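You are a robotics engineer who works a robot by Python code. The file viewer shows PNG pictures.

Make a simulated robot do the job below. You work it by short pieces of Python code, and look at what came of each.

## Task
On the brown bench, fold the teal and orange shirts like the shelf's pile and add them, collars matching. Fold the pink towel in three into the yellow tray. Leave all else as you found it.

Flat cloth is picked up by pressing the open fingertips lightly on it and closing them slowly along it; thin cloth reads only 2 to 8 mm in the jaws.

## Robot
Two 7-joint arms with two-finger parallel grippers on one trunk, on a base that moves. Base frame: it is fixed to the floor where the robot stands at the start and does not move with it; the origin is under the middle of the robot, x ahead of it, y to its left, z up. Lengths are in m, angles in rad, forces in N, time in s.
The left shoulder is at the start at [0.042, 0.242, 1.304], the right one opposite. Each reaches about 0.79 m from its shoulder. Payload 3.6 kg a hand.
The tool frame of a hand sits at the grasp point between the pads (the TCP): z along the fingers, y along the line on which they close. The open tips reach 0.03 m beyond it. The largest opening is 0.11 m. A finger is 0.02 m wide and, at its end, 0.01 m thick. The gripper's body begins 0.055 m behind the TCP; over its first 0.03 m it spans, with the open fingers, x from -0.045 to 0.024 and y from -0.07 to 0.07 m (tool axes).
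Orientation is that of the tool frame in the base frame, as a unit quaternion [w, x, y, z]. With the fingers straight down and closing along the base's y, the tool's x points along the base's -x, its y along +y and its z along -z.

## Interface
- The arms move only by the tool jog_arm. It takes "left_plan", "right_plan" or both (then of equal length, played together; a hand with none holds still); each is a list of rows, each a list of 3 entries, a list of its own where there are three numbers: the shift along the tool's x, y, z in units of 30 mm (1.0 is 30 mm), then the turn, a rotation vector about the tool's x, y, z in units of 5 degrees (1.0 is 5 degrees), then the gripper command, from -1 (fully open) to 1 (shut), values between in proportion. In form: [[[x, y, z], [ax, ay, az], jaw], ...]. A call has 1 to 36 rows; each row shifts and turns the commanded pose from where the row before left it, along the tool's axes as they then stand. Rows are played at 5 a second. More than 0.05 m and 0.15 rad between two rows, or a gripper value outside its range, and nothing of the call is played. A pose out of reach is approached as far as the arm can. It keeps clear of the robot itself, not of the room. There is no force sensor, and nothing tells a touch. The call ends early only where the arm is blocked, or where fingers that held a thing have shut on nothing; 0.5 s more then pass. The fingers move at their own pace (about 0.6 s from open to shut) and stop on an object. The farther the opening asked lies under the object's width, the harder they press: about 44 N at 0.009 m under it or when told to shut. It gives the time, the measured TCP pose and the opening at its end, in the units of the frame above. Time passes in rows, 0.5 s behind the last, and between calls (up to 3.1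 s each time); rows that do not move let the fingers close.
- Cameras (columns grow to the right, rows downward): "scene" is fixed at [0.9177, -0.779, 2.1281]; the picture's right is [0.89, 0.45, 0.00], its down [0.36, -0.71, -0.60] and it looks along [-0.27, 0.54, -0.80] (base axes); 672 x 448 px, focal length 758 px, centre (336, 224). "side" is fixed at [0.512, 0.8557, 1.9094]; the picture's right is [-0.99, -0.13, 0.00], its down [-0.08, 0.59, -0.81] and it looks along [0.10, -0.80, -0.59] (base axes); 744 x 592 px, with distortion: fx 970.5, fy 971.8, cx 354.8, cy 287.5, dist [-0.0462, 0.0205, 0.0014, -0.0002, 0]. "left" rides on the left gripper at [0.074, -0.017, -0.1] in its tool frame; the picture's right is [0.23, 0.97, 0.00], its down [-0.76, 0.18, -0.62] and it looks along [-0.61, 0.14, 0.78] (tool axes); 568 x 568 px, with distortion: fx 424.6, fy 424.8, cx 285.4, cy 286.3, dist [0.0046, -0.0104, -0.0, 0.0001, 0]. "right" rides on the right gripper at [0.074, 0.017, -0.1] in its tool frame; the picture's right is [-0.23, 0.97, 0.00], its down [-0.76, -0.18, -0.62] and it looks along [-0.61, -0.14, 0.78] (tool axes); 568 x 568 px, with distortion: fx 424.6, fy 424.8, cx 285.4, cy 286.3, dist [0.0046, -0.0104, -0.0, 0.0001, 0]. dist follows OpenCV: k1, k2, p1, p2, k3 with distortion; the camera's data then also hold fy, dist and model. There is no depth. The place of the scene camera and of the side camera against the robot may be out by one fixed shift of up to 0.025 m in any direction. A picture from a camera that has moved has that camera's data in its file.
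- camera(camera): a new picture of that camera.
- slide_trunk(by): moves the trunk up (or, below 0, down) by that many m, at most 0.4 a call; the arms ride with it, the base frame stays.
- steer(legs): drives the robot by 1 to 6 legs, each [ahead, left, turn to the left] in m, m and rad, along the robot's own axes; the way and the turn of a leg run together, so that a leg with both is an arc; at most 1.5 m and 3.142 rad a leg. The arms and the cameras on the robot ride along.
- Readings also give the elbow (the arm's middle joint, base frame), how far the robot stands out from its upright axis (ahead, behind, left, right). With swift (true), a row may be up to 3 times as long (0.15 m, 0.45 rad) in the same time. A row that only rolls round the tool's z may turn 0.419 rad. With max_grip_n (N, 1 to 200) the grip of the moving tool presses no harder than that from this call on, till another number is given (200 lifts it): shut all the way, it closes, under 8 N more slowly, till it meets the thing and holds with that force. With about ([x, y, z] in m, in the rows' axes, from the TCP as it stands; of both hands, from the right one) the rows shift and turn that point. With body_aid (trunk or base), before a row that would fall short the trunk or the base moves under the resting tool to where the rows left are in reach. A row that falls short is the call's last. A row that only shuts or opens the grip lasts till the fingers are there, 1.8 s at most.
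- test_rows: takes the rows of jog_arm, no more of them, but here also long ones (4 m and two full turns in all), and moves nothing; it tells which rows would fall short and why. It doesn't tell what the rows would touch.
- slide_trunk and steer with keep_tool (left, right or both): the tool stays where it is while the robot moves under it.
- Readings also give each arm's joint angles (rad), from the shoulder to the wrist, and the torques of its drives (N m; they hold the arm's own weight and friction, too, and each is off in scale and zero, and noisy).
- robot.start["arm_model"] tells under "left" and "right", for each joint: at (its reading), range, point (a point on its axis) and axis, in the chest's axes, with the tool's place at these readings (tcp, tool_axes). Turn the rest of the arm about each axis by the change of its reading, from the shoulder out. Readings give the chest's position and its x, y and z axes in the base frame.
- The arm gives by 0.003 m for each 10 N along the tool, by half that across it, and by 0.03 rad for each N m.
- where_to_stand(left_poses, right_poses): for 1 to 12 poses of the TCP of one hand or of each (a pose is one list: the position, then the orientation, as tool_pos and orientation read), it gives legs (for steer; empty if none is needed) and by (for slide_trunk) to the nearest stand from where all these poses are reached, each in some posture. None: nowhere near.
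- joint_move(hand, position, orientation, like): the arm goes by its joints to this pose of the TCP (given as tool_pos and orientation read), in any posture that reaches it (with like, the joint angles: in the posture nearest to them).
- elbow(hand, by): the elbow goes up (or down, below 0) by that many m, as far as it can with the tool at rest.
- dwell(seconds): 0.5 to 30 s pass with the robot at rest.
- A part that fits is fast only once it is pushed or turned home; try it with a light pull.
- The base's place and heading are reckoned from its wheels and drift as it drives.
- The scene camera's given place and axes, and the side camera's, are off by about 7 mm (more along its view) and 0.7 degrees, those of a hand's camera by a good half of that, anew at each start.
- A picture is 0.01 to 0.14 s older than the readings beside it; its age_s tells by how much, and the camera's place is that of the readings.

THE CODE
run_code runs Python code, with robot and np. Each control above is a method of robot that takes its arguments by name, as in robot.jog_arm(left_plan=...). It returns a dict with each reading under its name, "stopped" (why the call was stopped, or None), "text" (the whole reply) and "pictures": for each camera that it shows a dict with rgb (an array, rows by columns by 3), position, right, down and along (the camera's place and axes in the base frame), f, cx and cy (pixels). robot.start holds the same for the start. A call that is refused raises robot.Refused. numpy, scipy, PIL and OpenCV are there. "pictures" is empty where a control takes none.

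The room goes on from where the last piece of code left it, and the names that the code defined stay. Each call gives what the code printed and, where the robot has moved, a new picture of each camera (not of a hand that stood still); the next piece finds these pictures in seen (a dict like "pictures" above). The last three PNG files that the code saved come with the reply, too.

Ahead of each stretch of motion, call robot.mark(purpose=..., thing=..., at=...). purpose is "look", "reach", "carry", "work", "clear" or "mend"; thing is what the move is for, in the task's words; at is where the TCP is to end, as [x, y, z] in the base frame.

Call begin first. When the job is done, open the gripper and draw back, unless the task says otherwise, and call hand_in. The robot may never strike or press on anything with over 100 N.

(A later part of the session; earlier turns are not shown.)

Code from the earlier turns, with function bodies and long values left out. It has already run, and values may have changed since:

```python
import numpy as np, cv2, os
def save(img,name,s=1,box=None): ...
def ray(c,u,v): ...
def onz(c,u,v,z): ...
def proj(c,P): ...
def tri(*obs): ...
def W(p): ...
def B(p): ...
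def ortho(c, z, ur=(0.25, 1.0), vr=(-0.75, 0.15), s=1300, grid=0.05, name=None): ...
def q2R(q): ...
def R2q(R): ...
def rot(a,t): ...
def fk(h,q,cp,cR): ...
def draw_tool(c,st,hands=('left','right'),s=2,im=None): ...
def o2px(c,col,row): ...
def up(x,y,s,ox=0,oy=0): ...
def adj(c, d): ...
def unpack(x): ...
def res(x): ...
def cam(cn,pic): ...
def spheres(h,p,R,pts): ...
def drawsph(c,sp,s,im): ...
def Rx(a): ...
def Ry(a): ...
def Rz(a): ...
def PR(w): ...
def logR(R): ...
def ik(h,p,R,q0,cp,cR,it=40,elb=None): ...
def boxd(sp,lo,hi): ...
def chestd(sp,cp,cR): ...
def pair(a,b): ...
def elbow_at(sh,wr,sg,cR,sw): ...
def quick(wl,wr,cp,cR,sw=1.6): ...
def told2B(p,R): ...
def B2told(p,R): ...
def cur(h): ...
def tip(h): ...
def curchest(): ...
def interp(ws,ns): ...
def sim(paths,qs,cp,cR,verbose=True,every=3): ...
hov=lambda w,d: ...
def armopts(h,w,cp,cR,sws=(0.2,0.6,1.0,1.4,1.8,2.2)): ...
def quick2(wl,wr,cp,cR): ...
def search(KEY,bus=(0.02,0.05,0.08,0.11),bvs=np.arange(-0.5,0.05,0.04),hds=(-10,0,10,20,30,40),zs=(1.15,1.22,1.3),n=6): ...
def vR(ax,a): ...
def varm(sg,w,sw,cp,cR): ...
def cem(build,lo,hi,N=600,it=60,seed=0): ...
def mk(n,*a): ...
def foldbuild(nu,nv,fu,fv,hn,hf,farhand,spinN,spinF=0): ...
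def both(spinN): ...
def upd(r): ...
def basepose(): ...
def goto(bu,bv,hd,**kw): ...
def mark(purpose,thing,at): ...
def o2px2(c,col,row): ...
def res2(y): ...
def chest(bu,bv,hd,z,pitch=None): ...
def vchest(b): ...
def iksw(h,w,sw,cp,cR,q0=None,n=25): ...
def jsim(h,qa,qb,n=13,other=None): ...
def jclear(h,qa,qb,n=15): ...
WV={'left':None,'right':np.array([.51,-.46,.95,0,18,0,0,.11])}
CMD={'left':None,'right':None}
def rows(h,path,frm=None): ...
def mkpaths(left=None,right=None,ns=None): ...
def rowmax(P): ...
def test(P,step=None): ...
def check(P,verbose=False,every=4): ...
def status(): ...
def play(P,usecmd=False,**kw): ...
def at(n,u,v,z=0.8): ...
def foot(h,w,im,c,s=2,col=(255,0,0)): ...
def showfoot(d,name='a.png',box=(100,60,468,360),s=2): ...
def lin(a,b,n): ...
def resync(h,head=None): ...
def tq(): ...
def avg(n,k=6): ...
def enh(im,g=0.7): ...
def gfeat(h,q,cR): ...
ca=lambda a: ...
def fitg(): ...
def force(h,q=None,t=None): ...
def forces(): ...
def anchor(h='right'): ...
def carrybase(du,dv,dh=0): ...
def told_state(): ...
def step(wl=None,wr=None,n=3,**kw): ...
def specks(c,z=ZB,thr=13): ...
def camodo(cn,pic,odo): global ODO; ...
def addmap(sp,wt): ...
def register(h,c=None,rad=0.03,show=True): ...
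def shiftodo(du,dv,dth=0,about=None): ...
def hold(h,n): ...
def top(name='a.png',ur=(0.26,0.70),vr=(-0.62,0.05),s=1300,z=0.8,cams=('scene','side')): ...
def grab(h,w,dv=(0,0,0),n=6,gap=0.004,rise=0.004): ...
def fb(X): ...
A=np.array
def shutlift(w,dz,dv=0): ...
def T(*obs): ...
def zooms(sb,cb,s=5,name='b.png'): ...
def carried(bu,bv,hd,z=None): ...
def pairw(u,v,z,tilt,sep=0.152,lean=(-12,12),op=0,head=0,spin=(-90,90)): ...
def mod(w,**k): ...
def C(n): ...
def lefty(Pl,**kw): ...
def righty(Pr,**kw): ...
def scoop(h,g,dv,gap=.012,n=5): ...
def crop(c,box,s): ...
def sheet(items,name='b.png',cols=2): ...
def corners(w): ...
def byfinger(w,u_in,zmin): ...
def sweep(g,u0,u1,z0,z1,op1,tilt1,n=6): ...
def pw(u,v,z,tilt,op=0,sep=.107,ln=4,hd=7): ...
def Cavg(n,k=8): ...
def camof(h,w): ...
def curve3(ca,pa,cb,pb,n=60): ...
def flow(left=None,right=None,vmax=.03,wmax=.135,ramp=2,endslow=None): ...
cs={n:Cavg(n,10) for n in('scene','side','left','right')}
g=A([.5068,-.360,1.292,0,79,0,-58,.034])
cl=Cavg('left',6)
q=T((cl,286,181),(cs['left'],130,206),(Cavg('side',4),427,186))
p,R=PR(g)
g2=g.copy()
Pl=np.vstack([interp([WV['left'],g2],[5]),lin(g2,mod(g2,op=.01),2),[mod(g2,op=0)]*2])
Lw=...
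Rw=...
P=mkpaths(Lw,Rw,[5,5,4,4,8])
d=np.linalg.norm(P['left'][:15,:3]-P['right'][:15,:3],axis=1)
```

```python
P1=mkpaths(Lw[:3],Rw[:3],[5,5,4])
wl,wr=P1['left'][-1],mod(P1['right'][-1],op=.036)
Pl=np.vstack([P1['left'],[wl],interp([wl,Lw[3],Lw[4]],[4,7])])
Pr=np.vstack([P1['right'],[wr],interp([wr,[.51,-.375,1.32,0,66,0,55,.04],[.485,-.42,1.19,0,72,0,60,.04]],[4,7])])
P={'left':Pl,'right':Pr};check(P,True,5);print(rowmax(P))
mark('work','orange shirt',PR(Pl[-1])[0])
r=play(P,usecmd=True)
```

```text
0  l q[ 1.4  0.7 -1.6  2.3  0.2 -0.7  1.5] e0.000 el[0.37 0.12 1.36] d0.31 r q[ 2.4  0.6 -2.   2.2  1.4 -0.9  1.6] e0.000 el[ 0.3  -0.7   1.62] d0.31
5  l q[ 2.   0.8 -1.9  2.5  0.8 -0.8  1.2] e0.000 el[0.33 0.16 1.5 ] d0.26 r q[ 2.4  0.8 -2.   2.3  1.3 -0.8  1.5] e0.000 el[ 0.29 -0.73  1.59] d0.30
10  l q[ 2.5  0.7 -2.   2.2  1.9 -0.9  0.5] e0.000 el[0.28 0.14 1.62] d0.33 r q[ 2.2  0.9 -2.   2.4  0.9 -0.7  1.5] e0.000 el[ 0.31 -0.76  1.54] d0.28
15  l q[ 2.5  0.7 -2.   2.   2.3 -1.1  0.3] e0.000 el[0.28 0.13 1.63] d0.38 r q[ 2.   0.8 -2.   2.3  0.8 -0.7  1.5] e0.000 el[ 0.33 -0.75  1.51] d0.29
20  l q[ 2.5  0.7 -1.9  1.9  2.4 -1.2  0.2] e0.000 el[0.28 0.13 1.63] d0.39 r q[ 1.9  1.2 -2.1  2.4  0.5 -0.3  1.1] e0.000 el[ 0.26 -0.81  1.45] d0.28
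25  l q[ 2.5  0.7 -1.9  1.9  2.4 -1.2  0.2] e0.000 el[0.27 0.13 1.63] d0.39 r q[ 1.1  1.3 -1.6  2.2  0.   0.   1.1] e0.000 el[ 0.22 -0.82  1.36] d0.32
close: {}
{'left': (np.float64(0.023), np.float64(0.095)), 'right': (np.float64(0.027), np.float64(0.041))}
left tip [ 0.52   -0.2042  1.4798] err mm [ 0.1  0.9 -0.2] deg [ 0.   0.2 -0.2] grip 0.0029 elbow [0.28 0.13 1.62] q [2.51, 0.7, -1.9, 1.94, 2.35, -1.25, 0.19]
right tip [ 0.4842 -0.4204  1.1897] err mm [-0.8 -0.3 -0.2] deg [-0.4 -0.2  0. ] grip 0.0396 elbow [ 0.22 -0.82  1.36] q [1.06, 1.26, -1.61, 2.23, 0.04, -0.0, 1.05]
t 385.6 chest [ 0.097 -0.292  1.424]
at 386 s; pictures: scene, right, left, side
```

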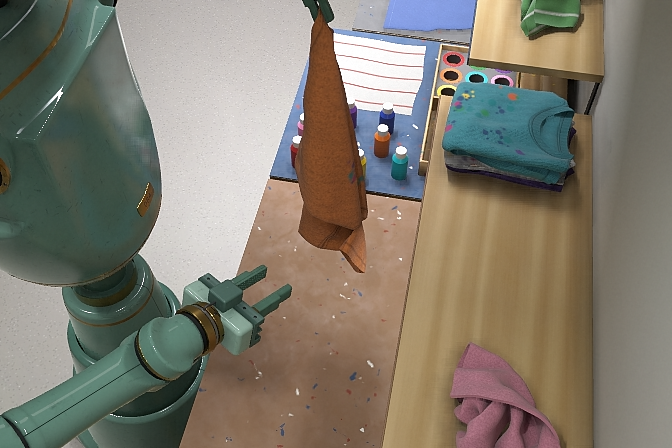

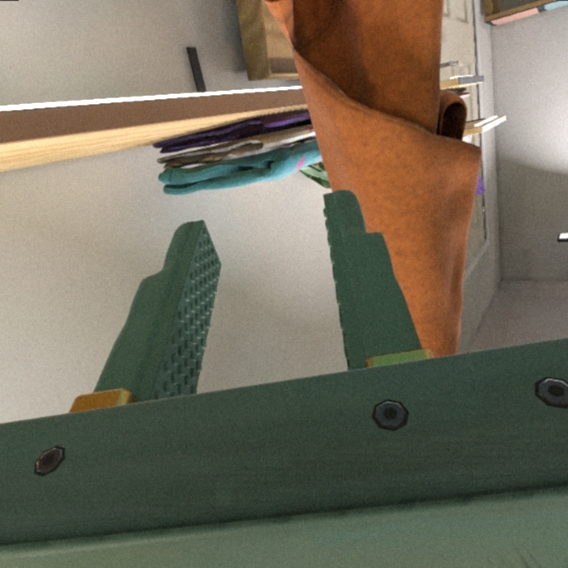

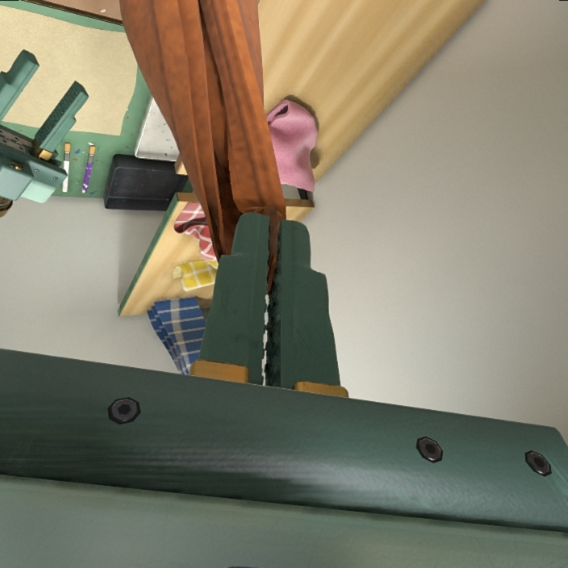

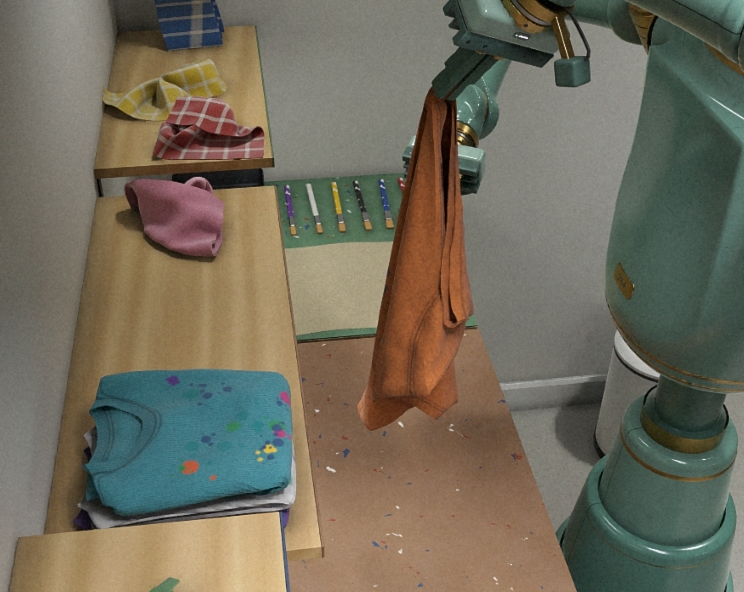

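```python
cs={n:Cavg(n,8) for n in('scene','side','left','right')}
sheet([(cs['side'],(345,70,500,440),3.2),(cs['scene'],(280,0,390,285),4.1)],'d.png',2)
sheet([(cs['right'],(250,0,520,360),3),(cs['left'],(100,0,340,300),3.6)],'e.png',2)
```

```text
at 389 s; pictures: d.png, e.png
```

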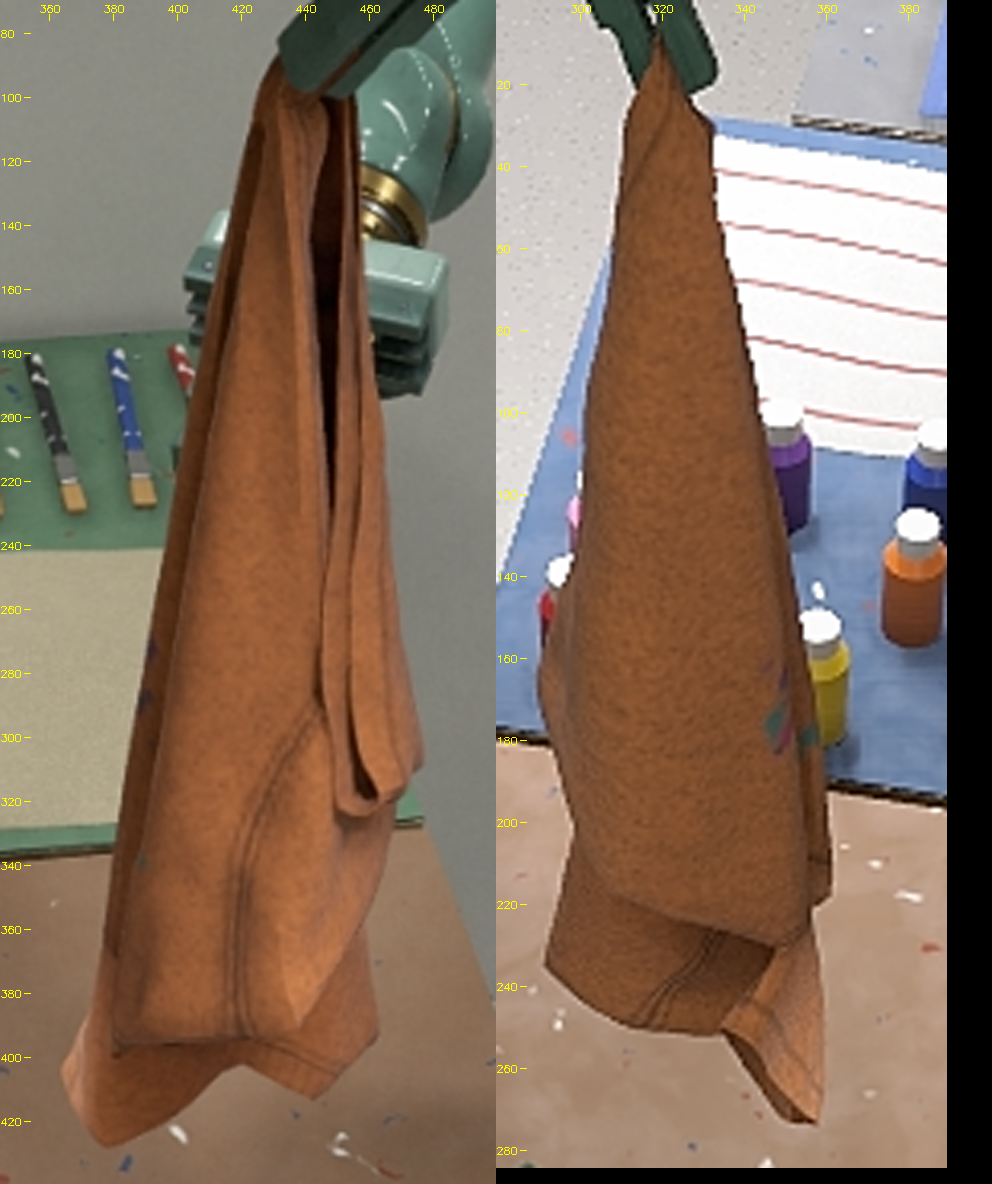

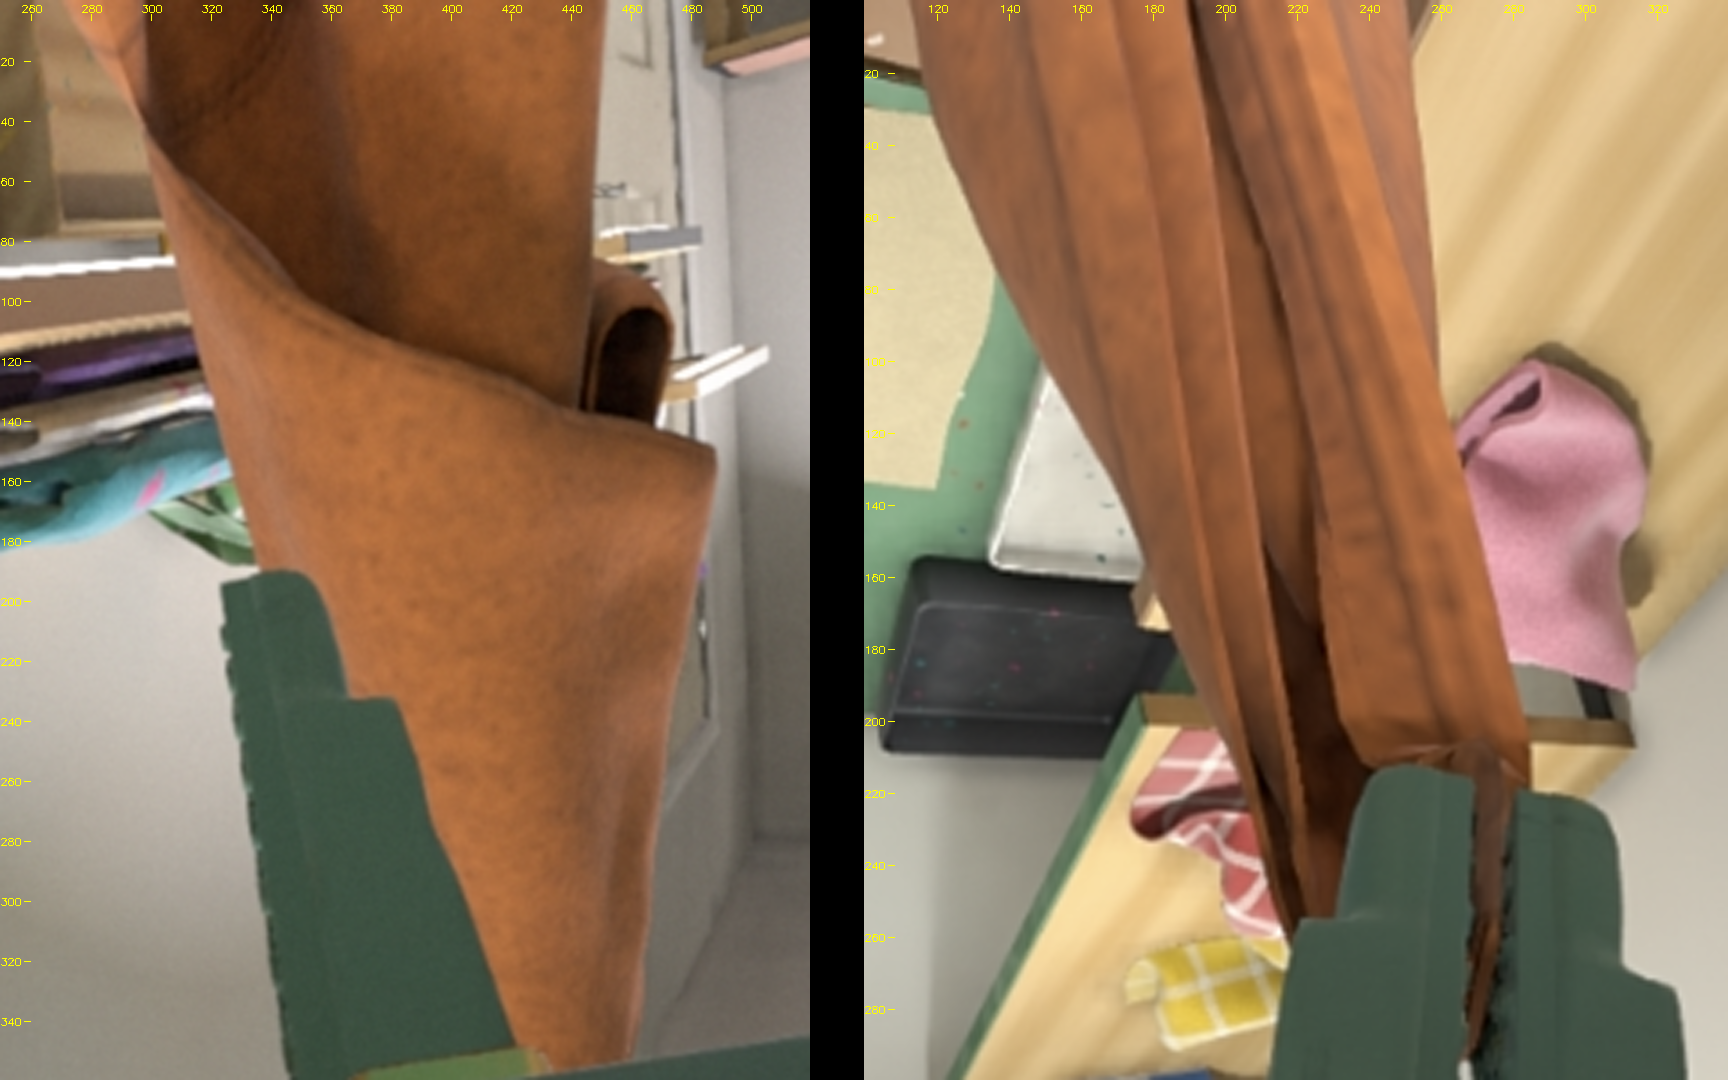

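```python
sd,sc,cr,cl=cs['side'],cs['scene'],cs['right'],cs['left']
print('wrap corner',T((cr,488,150),(sd,477,308)),T((cr,488,150),(sc,290,170)))
print('loop',T((cr,461,88),(sd,456,324)),T((cr,461,102),(sd,457,321)))
for z in(1.14,1.15,1.16,1.17): print(z,B(onz(sd,456,324,z)).round(3),proj(cr,onz(sd,456,324,z)).round(),proj(sc,onz(sd,456,324,z)).round())
print('lowest',T((sd,378,427),(sc,357,273)),T((sd,443,413),(sc,312,249)))
P=flow([[.545,-.215,1.49,70,28,-12,0,0]],None,wmax=.14);P['right']=hold('right',len(P['left']));check(P,True,5);print(len(P['left']),rowmax(P))
```

```text
wrap corner (array([ 0.457, -0.19 ,  1.203]), [0.0026, 0.0026]) (array([ 0.454, -0.219,  1.198]), [0.0049, 0.0049])
loop (array([ 0.47 , -0.217,  1.158]), [0.0061, 0.0061]) (array([ 0.471, -0.212,  1.167]), [0.0055, 0.0055])
1.14 [ 0.47 -0.24  1.14] [[439.  60.]] [[296. 202.]]
1.15 [ 0.473 -0.227  1.15 ] [[440.  78.]] [[299. 193.]]
1.16 [ 0.477 -0.215  1.16 ] [[441.  95.]] [[303. 184.]]
1.17 [ 0.48  -0.203  1.17 ] [[442. 110.]] [[306. 175.]]
lowest (array([ 0.571, -0.243,  0.967]), [0.0059, 0.0059]) (array([ 0.486, -0.228,  0.997]), [0.0056, 0.0056])
0  l q[ 2.5  0.7 -1.9  1.9  2.4 -1.2  0.2] e0.000 el[0.28 0.13 1.62] d0.39 r q[ 1.1  1.3 -1.6  2.2  0.   0.   1.1] e0.000 el[ 0.22 -0.82  1.36] d0.32
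5  l q[ 2.6  0.6 -2.1  1.9  2.4 -1.2  0.8] e0.000 el[0.26 0.11 1.65] d0.40 r q[ 1.1  1.3 -1.6  2.2  0.   0.   1.1] e0.000 el[ 0.22 -0.82  1.36] d0.32
10  l q[ 2.8  0.5 -2.2  1.8  2.6 -1.1  1.4] e0.000 el[0.24 0.07 1.68] d0.41 r q[ 1.1  1.3 -1.6  2.2  0.   0.   1.1] e0.000 el[ 0.22 -0.82  1.36] d0.32
15  l q[ 2.9  0.3 -2.4  1.8  2.7 -1.   1.9] e0.000 el[0.22 0.03 1.71] d0.42 r q[ 1.1  1.3 -1.6  2.2  0.   0.   1.1] e0.000 el[ 0.22 -0.82  1.36] d0.32
20  l q[ 2.9  0.2 -2.5  1.7  2.9 -1.   2.3] e0.000 el[0.21 0.   1.72] d0.43 r q[ 1.1  1.3 -1.6  2.2  0.   0.   1.1] e0.000 el[ 0.22 -0.82  1.36] d0.32
close: {}
21 {'left': (np.float64(0.002), np.float64(0.137)), 'right': (np.float64(0.001), np.float64(0.007))}
at 389 s; pictures: none, as the robot has not moved
```

```python
P=flow([mod(WV['left'],spin=85,u=.545,v=-.21,z=1.495)],None,wmax=.145,ramp=1,endslow=3);P['right']=hold('right',len(P['left']));check(P,True,10);print(len(P['left']),rowmax(P))
mark('work','orange shirt',PR(P['left'][-1])[0])
r=play(P,usecmd=True)
```

```text
0  l q[ 2.5  0.7 -1.9  1.9  2.4 -1.2  0.3] e0.000 el[0.28 0.13 1.62] d0.39 r q[ 1.1  1.3 -1.6  2.2  0.   0.   1.1] e0.000 el[ 0.22 -0.82  1.36] d0.32
10  l q[ 2.8  0.6 -2.2  1.9  2.6 -1.   1.4] e0.000 el[0.24 0.1  1.67] d0.40 r q[ 1.1  1.3 -1.6  2.2  0.   0.   1.1] e0.000 el[ 0.22 -0.82  1.36] d0.32
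20  l q[ 2.9  0.4 -2.5  1.8  2.9 -0.9  2.4] e0.000 el[0.22 0.05 1.7 ] d0.42 r q[ 1.1  1.3 -1.6  2.2  0.   0.   1.1] e0.000 el[ 0.22 -0.82  1.36] d0.32
21  l q[ 2.9  0.4 -2.5  1.8  2.9 -0.9  2.4] e0.000 el[0.22 0.05 1.7 ] d0.42 r q[ 1.1  1.3 -1.6  2.2  0.   0.   1.1] e0.000 el[ 0.22 -0.82  1.36] d0.32
close: {}
22 {'left': (np.float64(0.001), np.float64(0.142)), 'right': (np.float64(0.001), np.float64(0.007))}
left tip [ 0.5455 -0.2104  1.4935] err mm [ 0.4 -0.5 -1.5] deg [ 0.2 -0.2 -0.1] grip 0.0029 elbow [0.26 0.1  1.66] q [2.66, 0.57, -2.13, 1.82, 2.5, -1.09, 2.81]
right tip [ 0.4841 -0.4204  1.1897] err mm [-0.9 -0.3 -0.2] deg [-0.3 -0.1 -0.1] grip 0.0396 elbow [ 0.22 -0.82  1.36] q [1.07, 1.26, -1.61, 2.23, 0.04, -0.01, 1.05]
t 394.2 chest [ 0.097 -0.292  1.424]
at 394 s; pictures: scene, left, side
```

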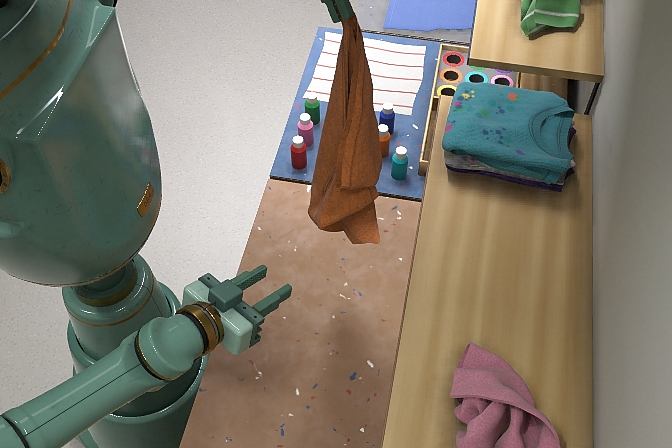

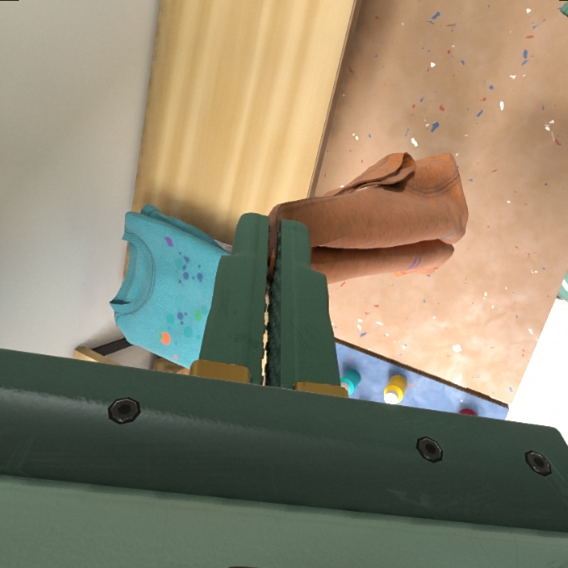

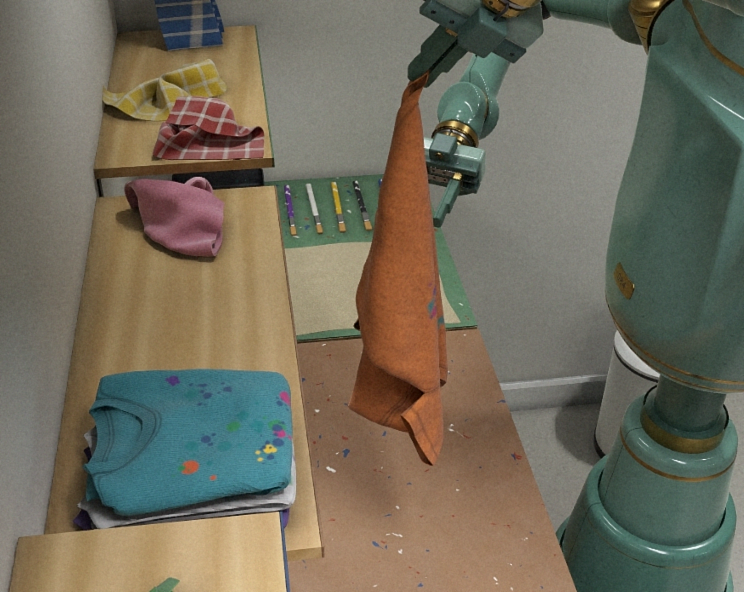

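```python
cs={n:Cavg(n,6) for n in('scene','side','left','right')}
c2=C('right');print(np.abs(c2['rgb'].astype(float)-cs['right']['rgb']).mean())
sheet([(cs['scene'],(295,90,395,255),6),(cs['right'],(220,0,500,330),3)],'d.png',2)
sheet([(cs['left'],(320,130,490,290),5)],'e.png',1)
```

```text
5.283750675020389
at 395 s; pictures: d.png, e.png
```

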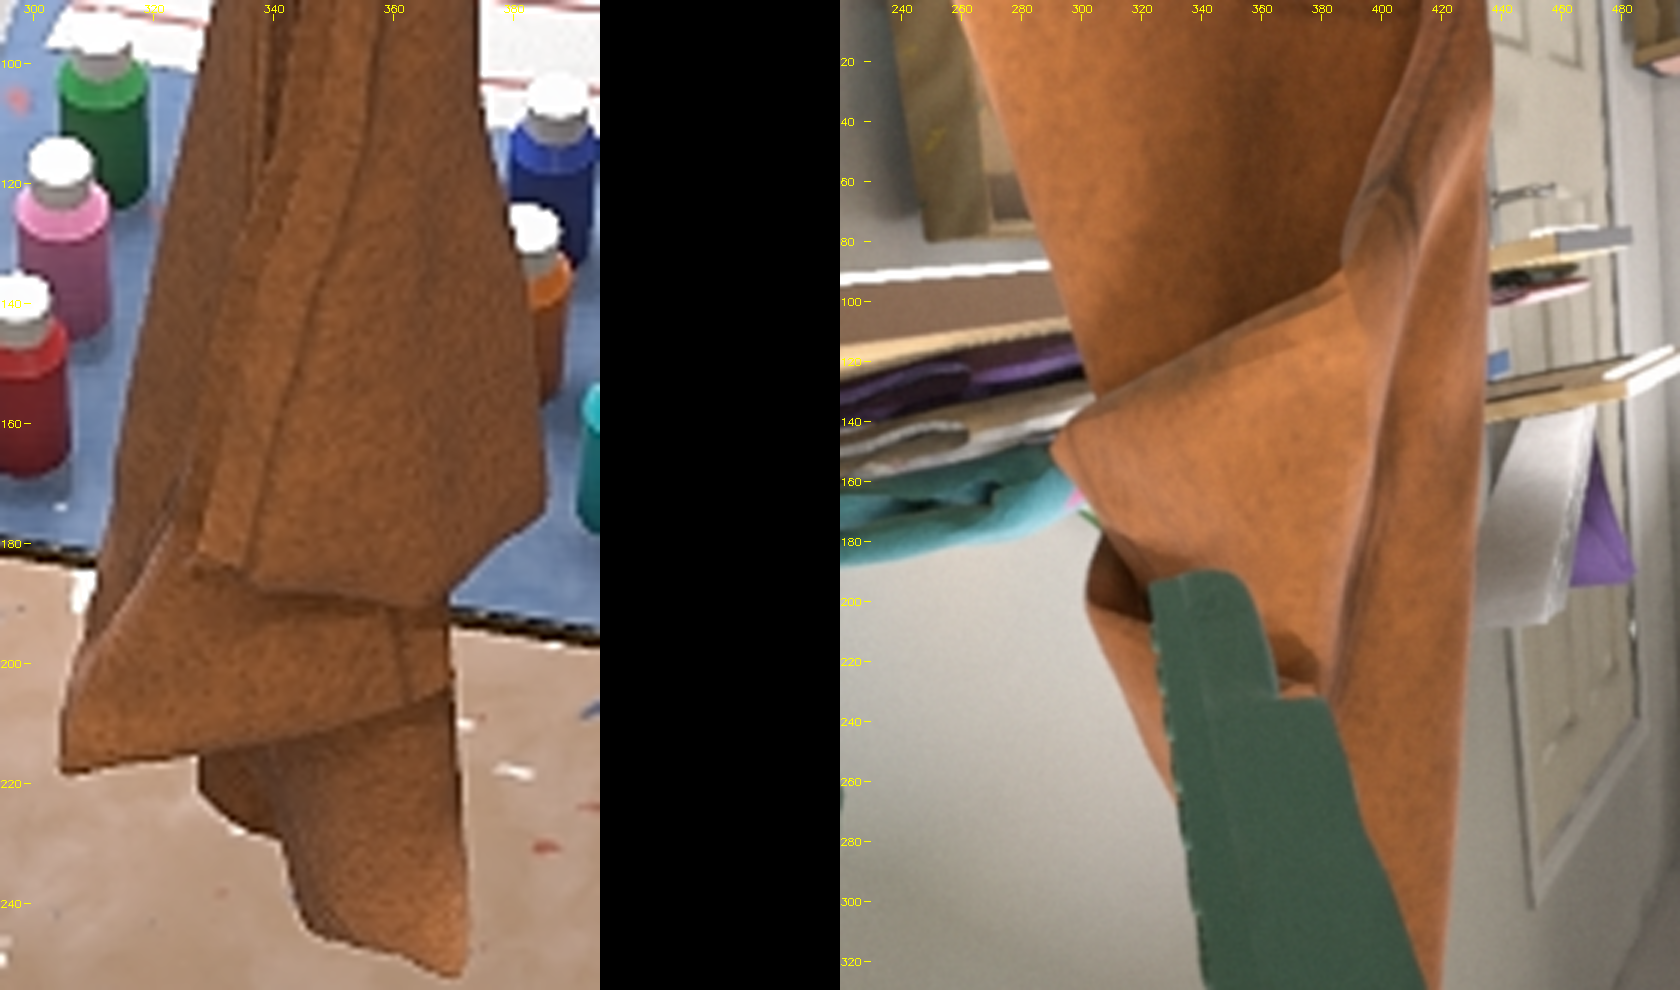

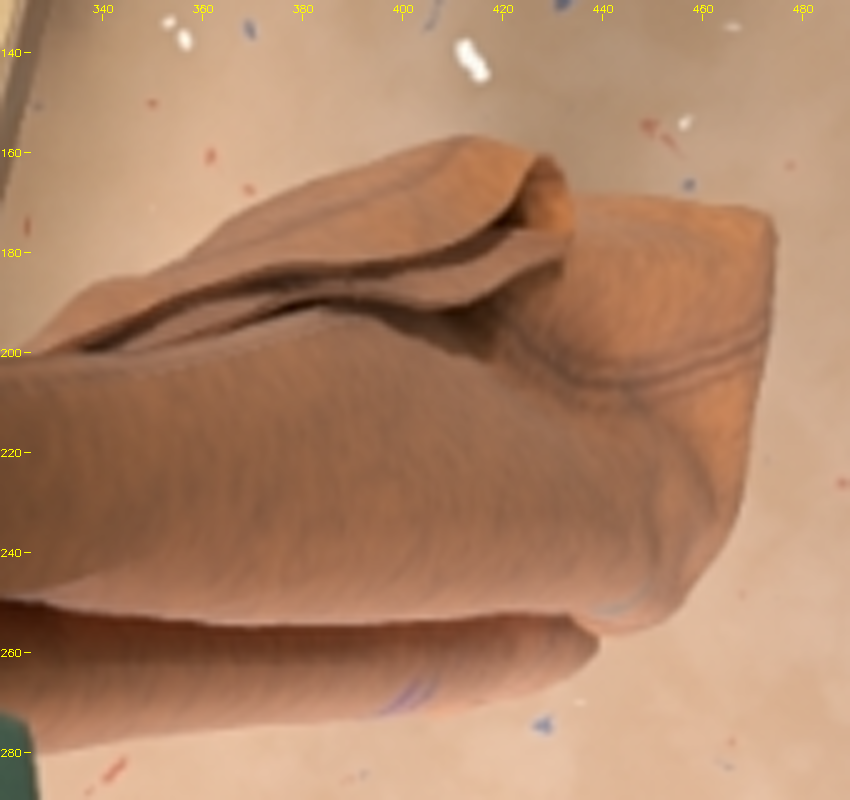

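```python
sd,sc,cr,cl=cs['side'],cs['scene'],cs['right'],cs['left']
print('corner out',T((sc,327.5,182),(cl,428,161)),T((sc,327.5,182),(cr,389,80)),T((cl,428,161),(cr,389,80)))
print('corner bottom',T((sc,328,185),(cl,433,172)),T((sc,328,185),(cr,403,62)),T((cl,433,172),(cr,403,62)))
print('inner',T((cl,432,183),(cr,412,75)))
print('seam');curve3(cr,[(385,92),(360,104),(330,120),(300,136),(290,149)],sc,[(328,185),(337,187),(350,189),(369,189),(378,180),(385,174)])
print('outer hem');curve3(cl,[(426,164),(420,172),(410,178),(395,181)],sc,[(327.5,182),(330,165),(335,145),(340,120),(343,90)])
```

```text
corner out (array([ 0.532, -0.268,  1.241]), [0.0024, 0.0024]) (array([ 0.516, -0.192,  1.143]), [0.0038, 0.0038]) (array([ 0.521, -0.265,  1.149]), [0.0271, 0.0271])
corner bottom (array([ 0.529, -0.26 ,  1.224]), [0.0005, 0.0005]) (array([ 0.512, -0.184,  1.131]), [0.0013, 0.0013]) (array([ 0.514, -0.256,  1.14 ]), [0.0269, 0.0269])
inner (array([ 0.512, -0.246,  1.147]), [0.0257, 0.0257])
seam
(385, 92) [331. 186.] [ 0.521 -0.201  1.149] [0.0002, 0.0002]
(360, 104) [342. 188.] [ 0.54  -0.204  1.153] [0.0002, 0.0002]
(330, 120) [358. 189.] [ 0.567 -0.207  1.159] [0.0001, 0.0001]
(300, 136) [369. 189.] [ 0.589 -0.214  1.168] [0.0039, 0.0039]
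(290, 149) [369. 189.] [ 0.592 -0.224  1.177] [0.0066, 0.0066]
outer hem
(426, 164) [330. 168.] [ 0.532 -0.263  1.265] [0.0, 0.0]
(420, 172) [331. 160.] [ 0.533 -0.255  1.275] [0.0001, 0.0001]
(410, 178) [334. 149.] [ 0.536 -0.249  1.294] [0.0001, 0.0001]
(395, 181) [338. 132.] [ 0.541 -0.244  1.325] [0.0002, 0.0002]
at 395 s; pictures: none, as the robot has not moved
```

```python
print(proj(cr,W(A([.529,-.26,1.224]))).round())
g=A([.553,-.255,1.232,0,80,0,17,.036]);p,R=PR(g)
pre=g.copy();pre[:3]-=0.065*R[:,2]
P=flow(None,[[.475,-.335,1.22,0,77,0,36,.038],pre],vmax=.028,ramp=1,endslow=2);P['left']=hold('left',len(P['right']));check(P,True,3);print(len(P['left']),rowmax(P));test(P)
```

```text
[[358. 212.]]
0  l q[ 2.7  0.6 -2.1  1.8  2.5 -1.1  2.8] e0.000 el[0.26 0.1  1.66] d0.42 r q[ 0.9  1.2 -1.4  2.3  0.1 -0.1  1.1] e0.000 el[ 0.22 -0.82  1.34] d0.30
3  l q[ 2.7  0.6 -2.1  1.8  2.5 -1.1  2.8] e0.000 el[0.26 0.1  1.66] d0.42 r q[ 0.5  0.8 -1.2  2.5  0.  -1.   1.3] e0.000 el[ 0.24 -0.75  1.23] d0.25
6  l q[ 2.7  0.6 -2.1  1.8  2.5 -1.1  2.8] e0.000 el[0.26 0.1  1.66] d0.42 r q[ 0.4  0.3 -1.2  2.3 -0.1 -1.6  1.4] e0.000 el[ 0.25 -0.61  1.15] d0.29
7  l q[ 2.7  0.6 -2.1  1.8  2.5 -1.1  2.8] e0.000 el[0.26 0.1  1.66] d0.42 r q[ 0.4  0.3 -1.2  2.3 -0.2 -1.6  1.4] e0.000 el[ 0.25 -0.59  1.14] d0.30
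close: {('right', 'chest'): (-0.013, 7)}
8 {'right': (np.float64(0.027), np.float64(0.121)), 'left': (np.float64(0.002), np.float64(0.006))}
test (step 1): right hand would fall short: row 6, 7 (row 6: the arm would meet the robot's body; short by 0.008 m and 0.035 rad; the last pose is in reach with the trunk moved by 0.1 m; with body_aid the robot looks for a place from which the rows are in reach) {'right': (np.float64(0.027), np.float64(0.121)), 'left': (np.float64(0.002), np.float64(0.006))}
at 395 s; pictures: scene, side
```

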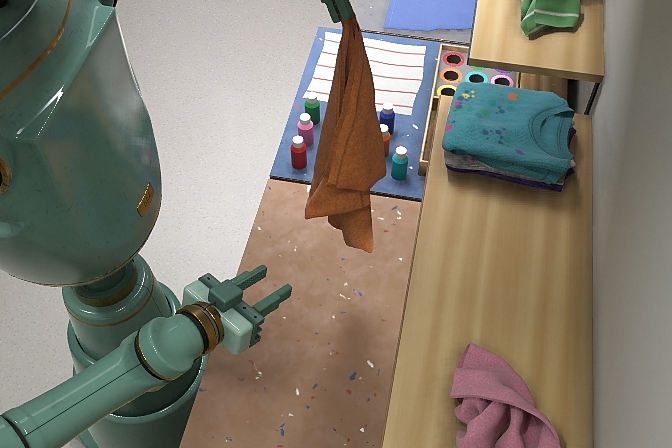

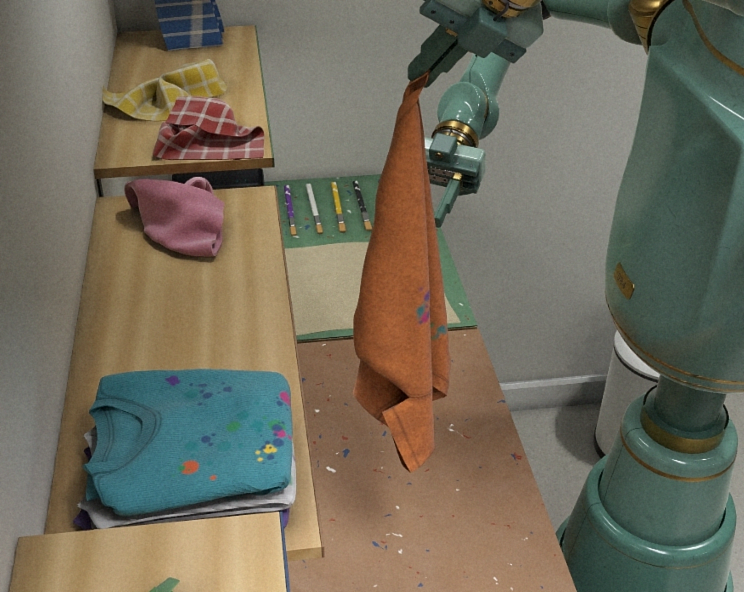

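```python
bu,bv,hd=basepose();print(bu,bv,hd)
mark('reach','orange shirt hem corner',p)
r=goto(bu-.12,bv+.01,hd,keep_tool='both');status()
for h in('left','right'): CMD[h]=None
P=flow(None,[[.475,-.335,1.22,0,77,0,36,.038],pre],vmax=.028,ramp=1,endslow=2);P['left']=hold('left',len(P['right']));check(P,True,3);print(len(P['left']),rowmax(P));test(P)
```

```text
0.09130704693690282 -0.29020391120130395 0.16662062799034894
base [-0.031 -0.283 -0.234]
left tip [ 0.5419 -0.2105  1.4934] err mm [-3.1 -0.4 -1.7] deg [-0.2 -0.1 -0.1] grip 0.0029 elbow [0.22 0.05 1.62] q [2.37, 0.38, -2.05, 1.28, 2.57, -1.2, 2.58]
right tip [ 0.4814 -0.4203  1.1893] err mm [-3.5 -0.4 -0.7] deg [0.1 0.1 0.1] grip 0.0396 elbow [ 0.18 -0.77  1.37] q [1.36, 1.01, -1.81, 1.77, 0.03, 0.27, 1.1]
t 398.6 chest [-0.026 -0.282  1.424]
0  l q[ 2.4  0.4 -2.1  1.3  2.6 -1.2  2.6] e0.000 el[0.22 0.05 1.62] d0.52 r q[ 1.3  1.  -1.7  1.8  0.1  0.1  1.1] e0.000 el[ 0.17 -0.77  1.37] d0.41
3  l q[ 2.4  0.4 -2.1  1.3  2.6 -1.2  2.6] e0.000 el[0.22 0.05 1.62] d0.52 r q[ 0.8  0.8 -1.2  2.1  0.1 -0.7  1.3] e0.000 el[ 0.17 -0.73  1.27] d0.35
6  l q[ 2.4  0.4 -2.1  1.3  2.6 -1.2  2.6] e0.000 el[0.22 0.05 1.62] d0.52 r q[ 0.7  0.4 -1.1  2.   0.  -1.3  1.5] e0.000 el[ 0.2  -0.62  1.21] d0.37
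7  l q[ 2.4  0.4 -2.1  1.3  2.6 -1.2  2.6] e0.000 el[0.22 0.05 1.62] d0.52 r q[ 0.7  0.3 -1.1  2.   0.  -1.4  1.5] e0.000 el[ 0.2 -0.6  1.2] d0.37
close: {}
8 {'right': (np.float64(0.027), np.float64(0.121)), 'left': (np.float64(0.004), np.float64(0.004))}
test (step 1): every row is in reach {'right': (np.float64(0.027), np.float64(0.121)), 'left': (np.float64(0.004), np.float64(0.004))}
at 399 s; pictures: scene, left, side
```

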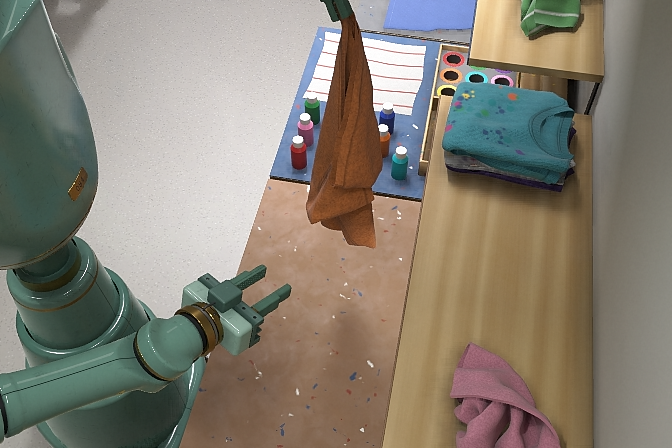

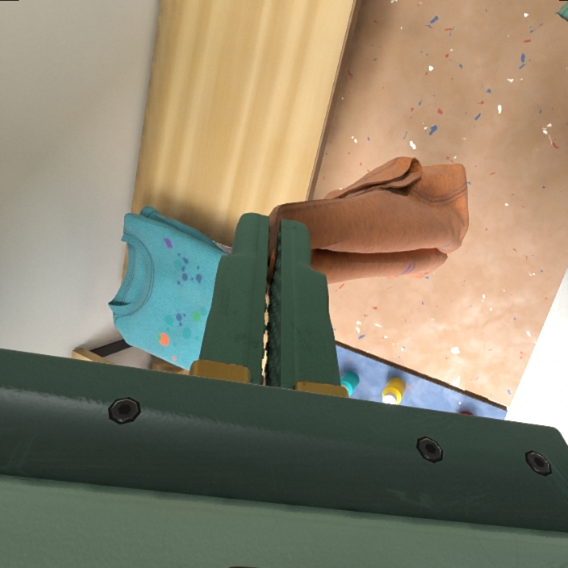

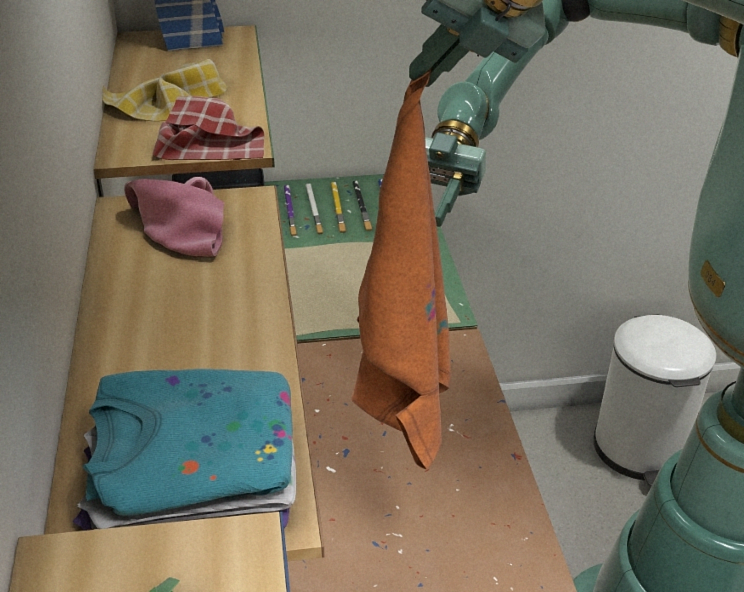

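```python
resync('left');resync('right')
P=flow(None,[[.475,-.335,1.22,0,77,0,36,.038],pre],vmax=.028,ramp=1,endslow=2);P['left']=hold('left',len(P['right']))
r=play(P)
```

```text
left tip [ 0.5419 -0.2109  1.4936] err mm [-0.  -0.4  0.2] deg [0. 0. 0.] grip 0.0029 elbow [0.22 0.05 1.62] q [2.37, 0.38, -2.05, 1.28, 2.57, -1.2, 2.58]
right tip [ 0.4924 -0.2747  1.2435] err mm [ 0.6 -1.   0.3] deg [-0.   0.1 -0. ] grip 0.0367 elbow [ 0.2  -0.6   1.21] q [0.75, 0.34, -1.15, 2.0, 0.04, -1.38, 1.5]
t 401.9 chest [-0.026 -0.282  1.423]
at 402 s; pictures: scene, right, side
```

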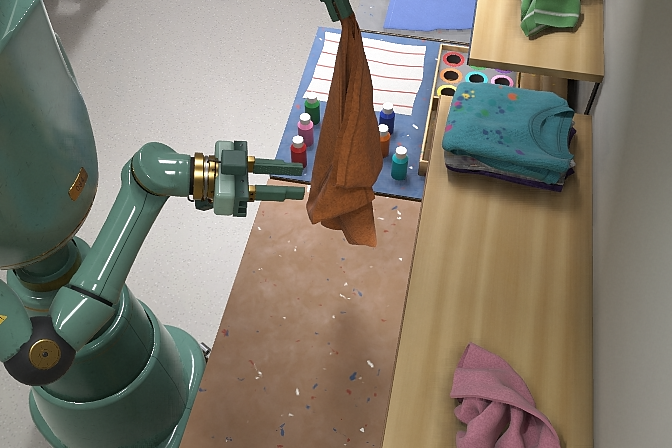

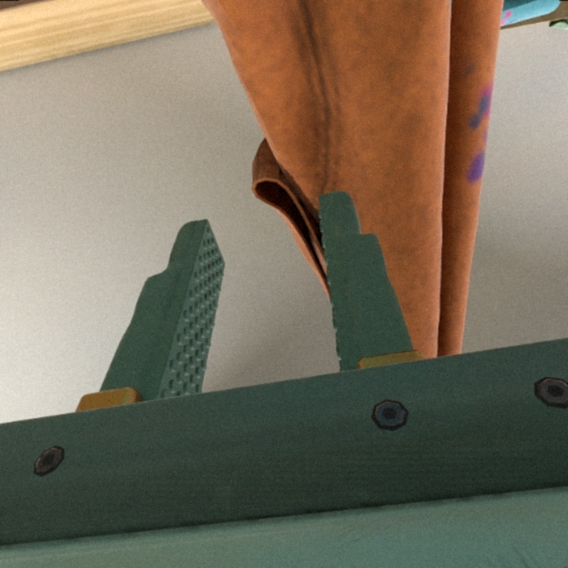

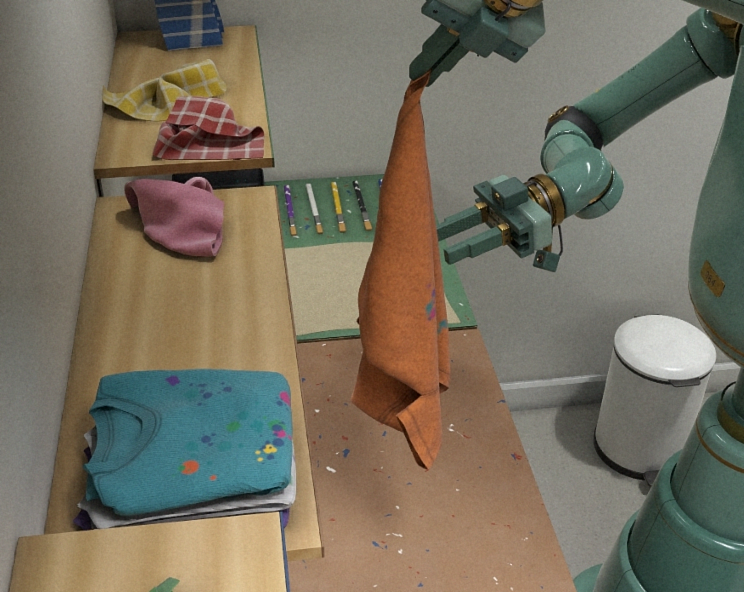

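```python
cs={n:Cavg(n,5) for n in('scene','left','right')}
showfoot({'right':g},'d.png',box=(150,40,450,340),s=3)
sheet([(cs['scene'],(280,110,395,255),6),(cs['left'],(340,120,520,290),5)],'e.png',2)
```

```text
at 402 s; pictures: d.png, e.png
```

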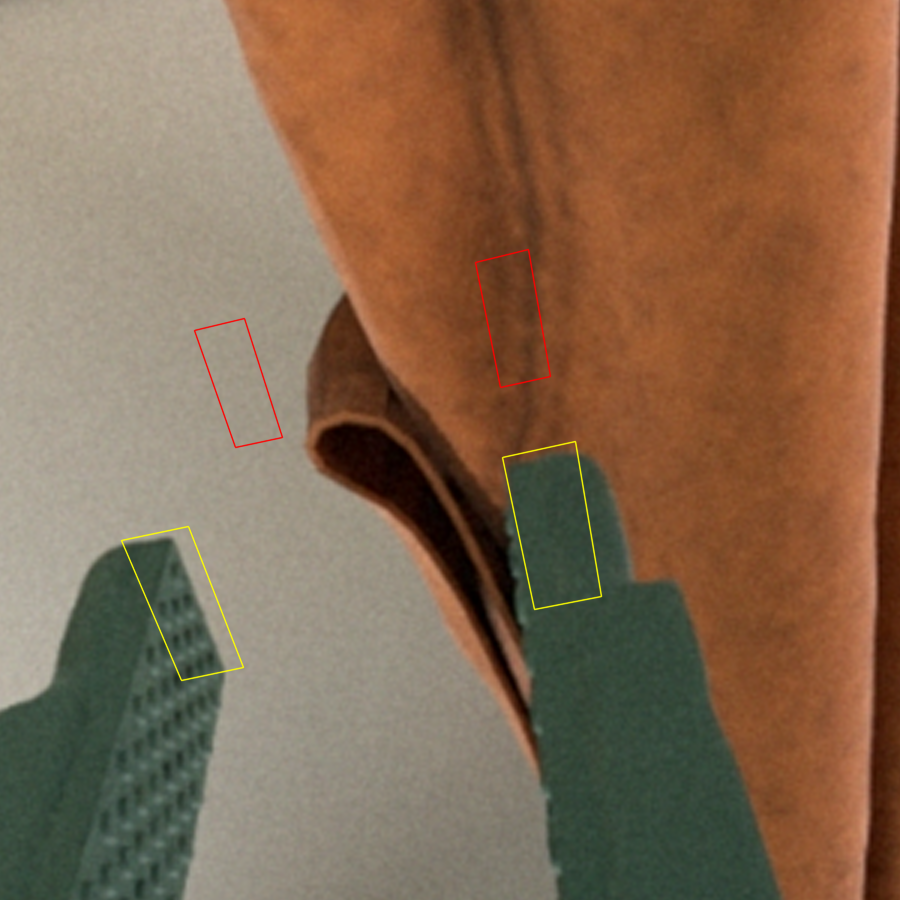

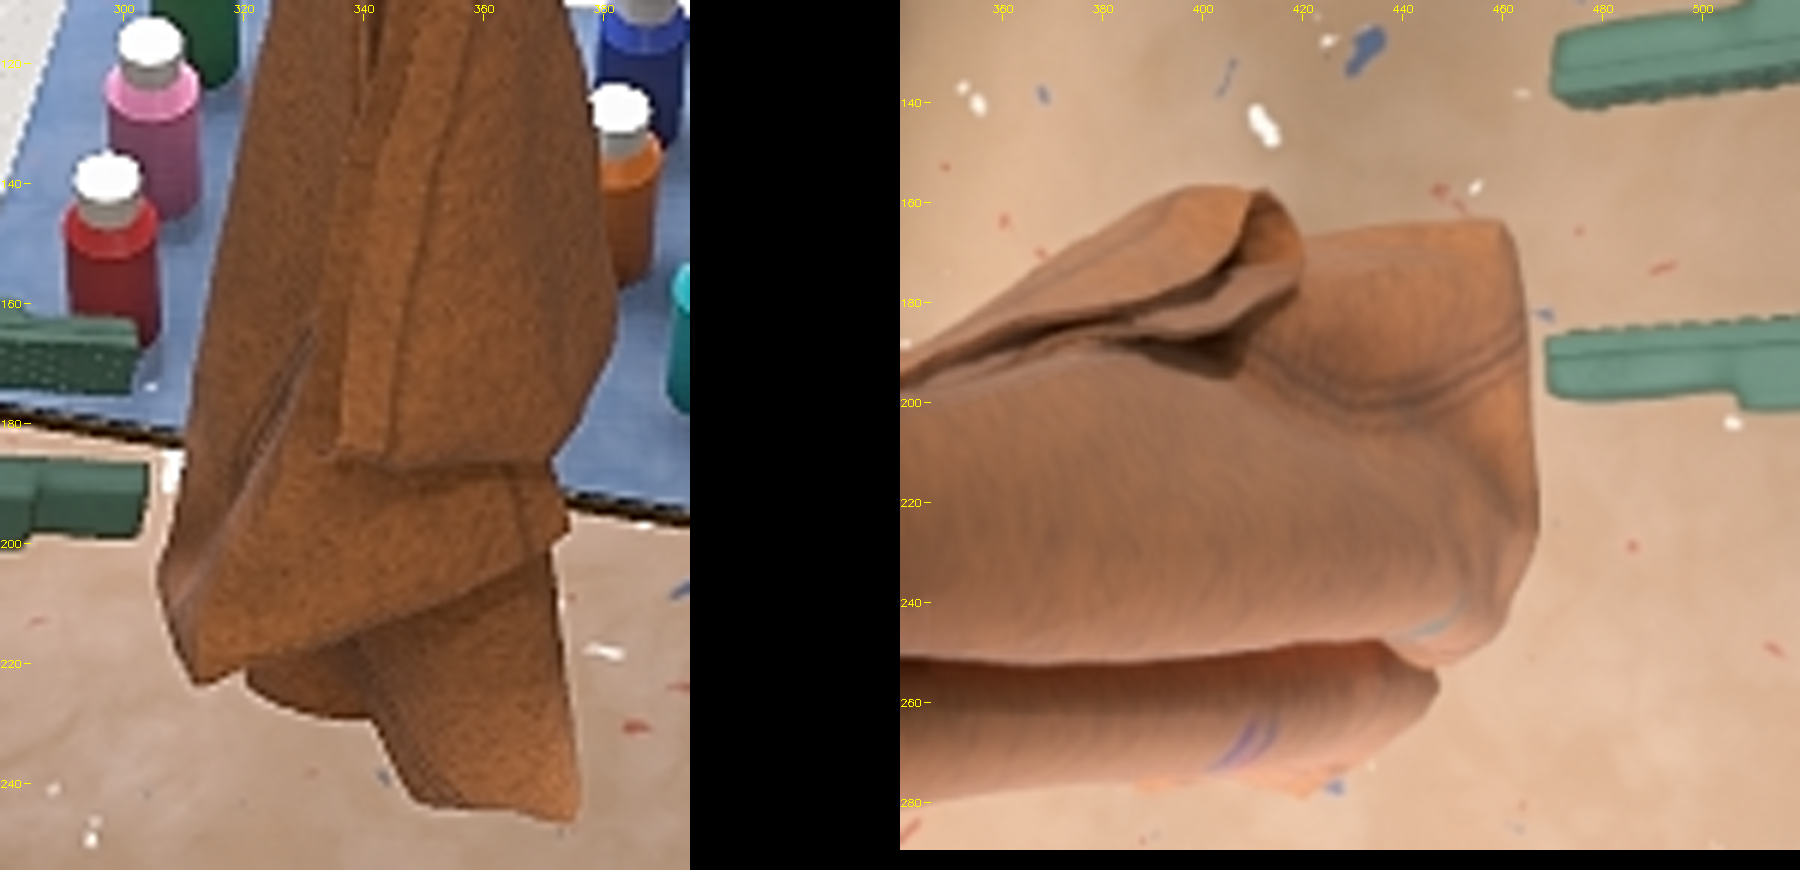

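```python
sc,cl=cs['scene'],cs['left'];cr=Cavg('right',14)
p,R=PR(g)
for nm,a,b,c_ in(('outer',(253.5,187),(411,157.5),(336,183)),('bottom',(267,178),(418,165),(335,185)),('inner',(281,182),(420,175),(333,185))):
    q1=T((cr,*a),(cl,*b));q2=T((cr,*a),(sc,*c_));print(nm,q1,q2,'tool',((q1[0]-g[:3])@R).round(4),((q2[0]-g[:3])@R).round(4))
o=curve3(cr,[(290,188),(300,205),(310,228),(320,250)],cl,[(420,175),(412,181),(402,187),(385,186),(360,188)]);print(((o-g[:3])@R).round(4))
o=curve3(cr,[(262,200),(278,209),(292,228),(310,262)],cl,[(410,159),(407,169),(398,178),(380,182),(360,186)]);print(((o-g[:3])@R).round(4))
c=dict(cr);c['rgb']=np.clip(cr['rgb']*1.7,0,255);sheet([(c,(240,125,335,260),8)],'d.png',1)
```

```text
outer (array([ 0.545, -0.269,  1.241]), [0.0004, 0.0004]) (array([ 0.543, -0.269,  1.24 ]), [0.0007, 0.0007]) tool [-0.0068 -0.011  -0.0131] [-0.0055 -0.0105 -0.0148]
bottom (array([ 0.538, -0.264,  1.237]), [0.001, 0.001]) (array([ 0.54 , -0.265,  1.236]), [0.0026, 0.0026]) tool [-0.002  -0.0042 -0.0176] [-0.0013 -0.0058 -0.0158]
inner (array([ 0.534, -0.258,  1.239]), [0.0005, 0.0005]) (array([ 0.536, -0.262,  1.236]), [0.0055, 0.0055]) tool [-0.0036  0.0027 -0.02  ] [-0.0008 -0.0017 -0.0187]
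(290, 188) [417. 177.] [ 0.535 -0.255  1.243] [0.0, 0.0]
(300, 205) [414. 180.] [ 0.536 -0.252  1.252] [0.0, 0.0]
(310, 228) [411. 181.] [ 0.536 -0.25   1.264] [0.0, 0.0]
(320, 250) [408. 183.] [ 0.536 -0.247  1.276] [0.0001, 0.0001]
[[-0.008   0.0053 -0.0186]
 [-0.0172  0.0079 -0.0186]
 [-0.029   0.0101 -0.0204]
 [-0.0412  0.0124 -0.0218]]
(262, 200) [410. 160.] [ 0.545 -0.267  1.247] [0.0001, 0.0001]
(278, 209) [408. 167.] [ 0.544 -0.261  1.253] [0.0, 0.0]
(292, 228) [405. 171.] [ 0.543 -0.257  1.264] [0.0, 0.0]
(310, 262) [401. 175.] [ 0.542 -0.252  1.284] [0.0001, 0.0001]
[[-0.0131 -0.0091 -0.0139]
 [-0.0191 -0.0029 -0.0141]
 [-0.0299  0.0014 -0.0154]
 [-0.0491  0.0061 -0.0188]]
at 402 s; pictures: d.png
```

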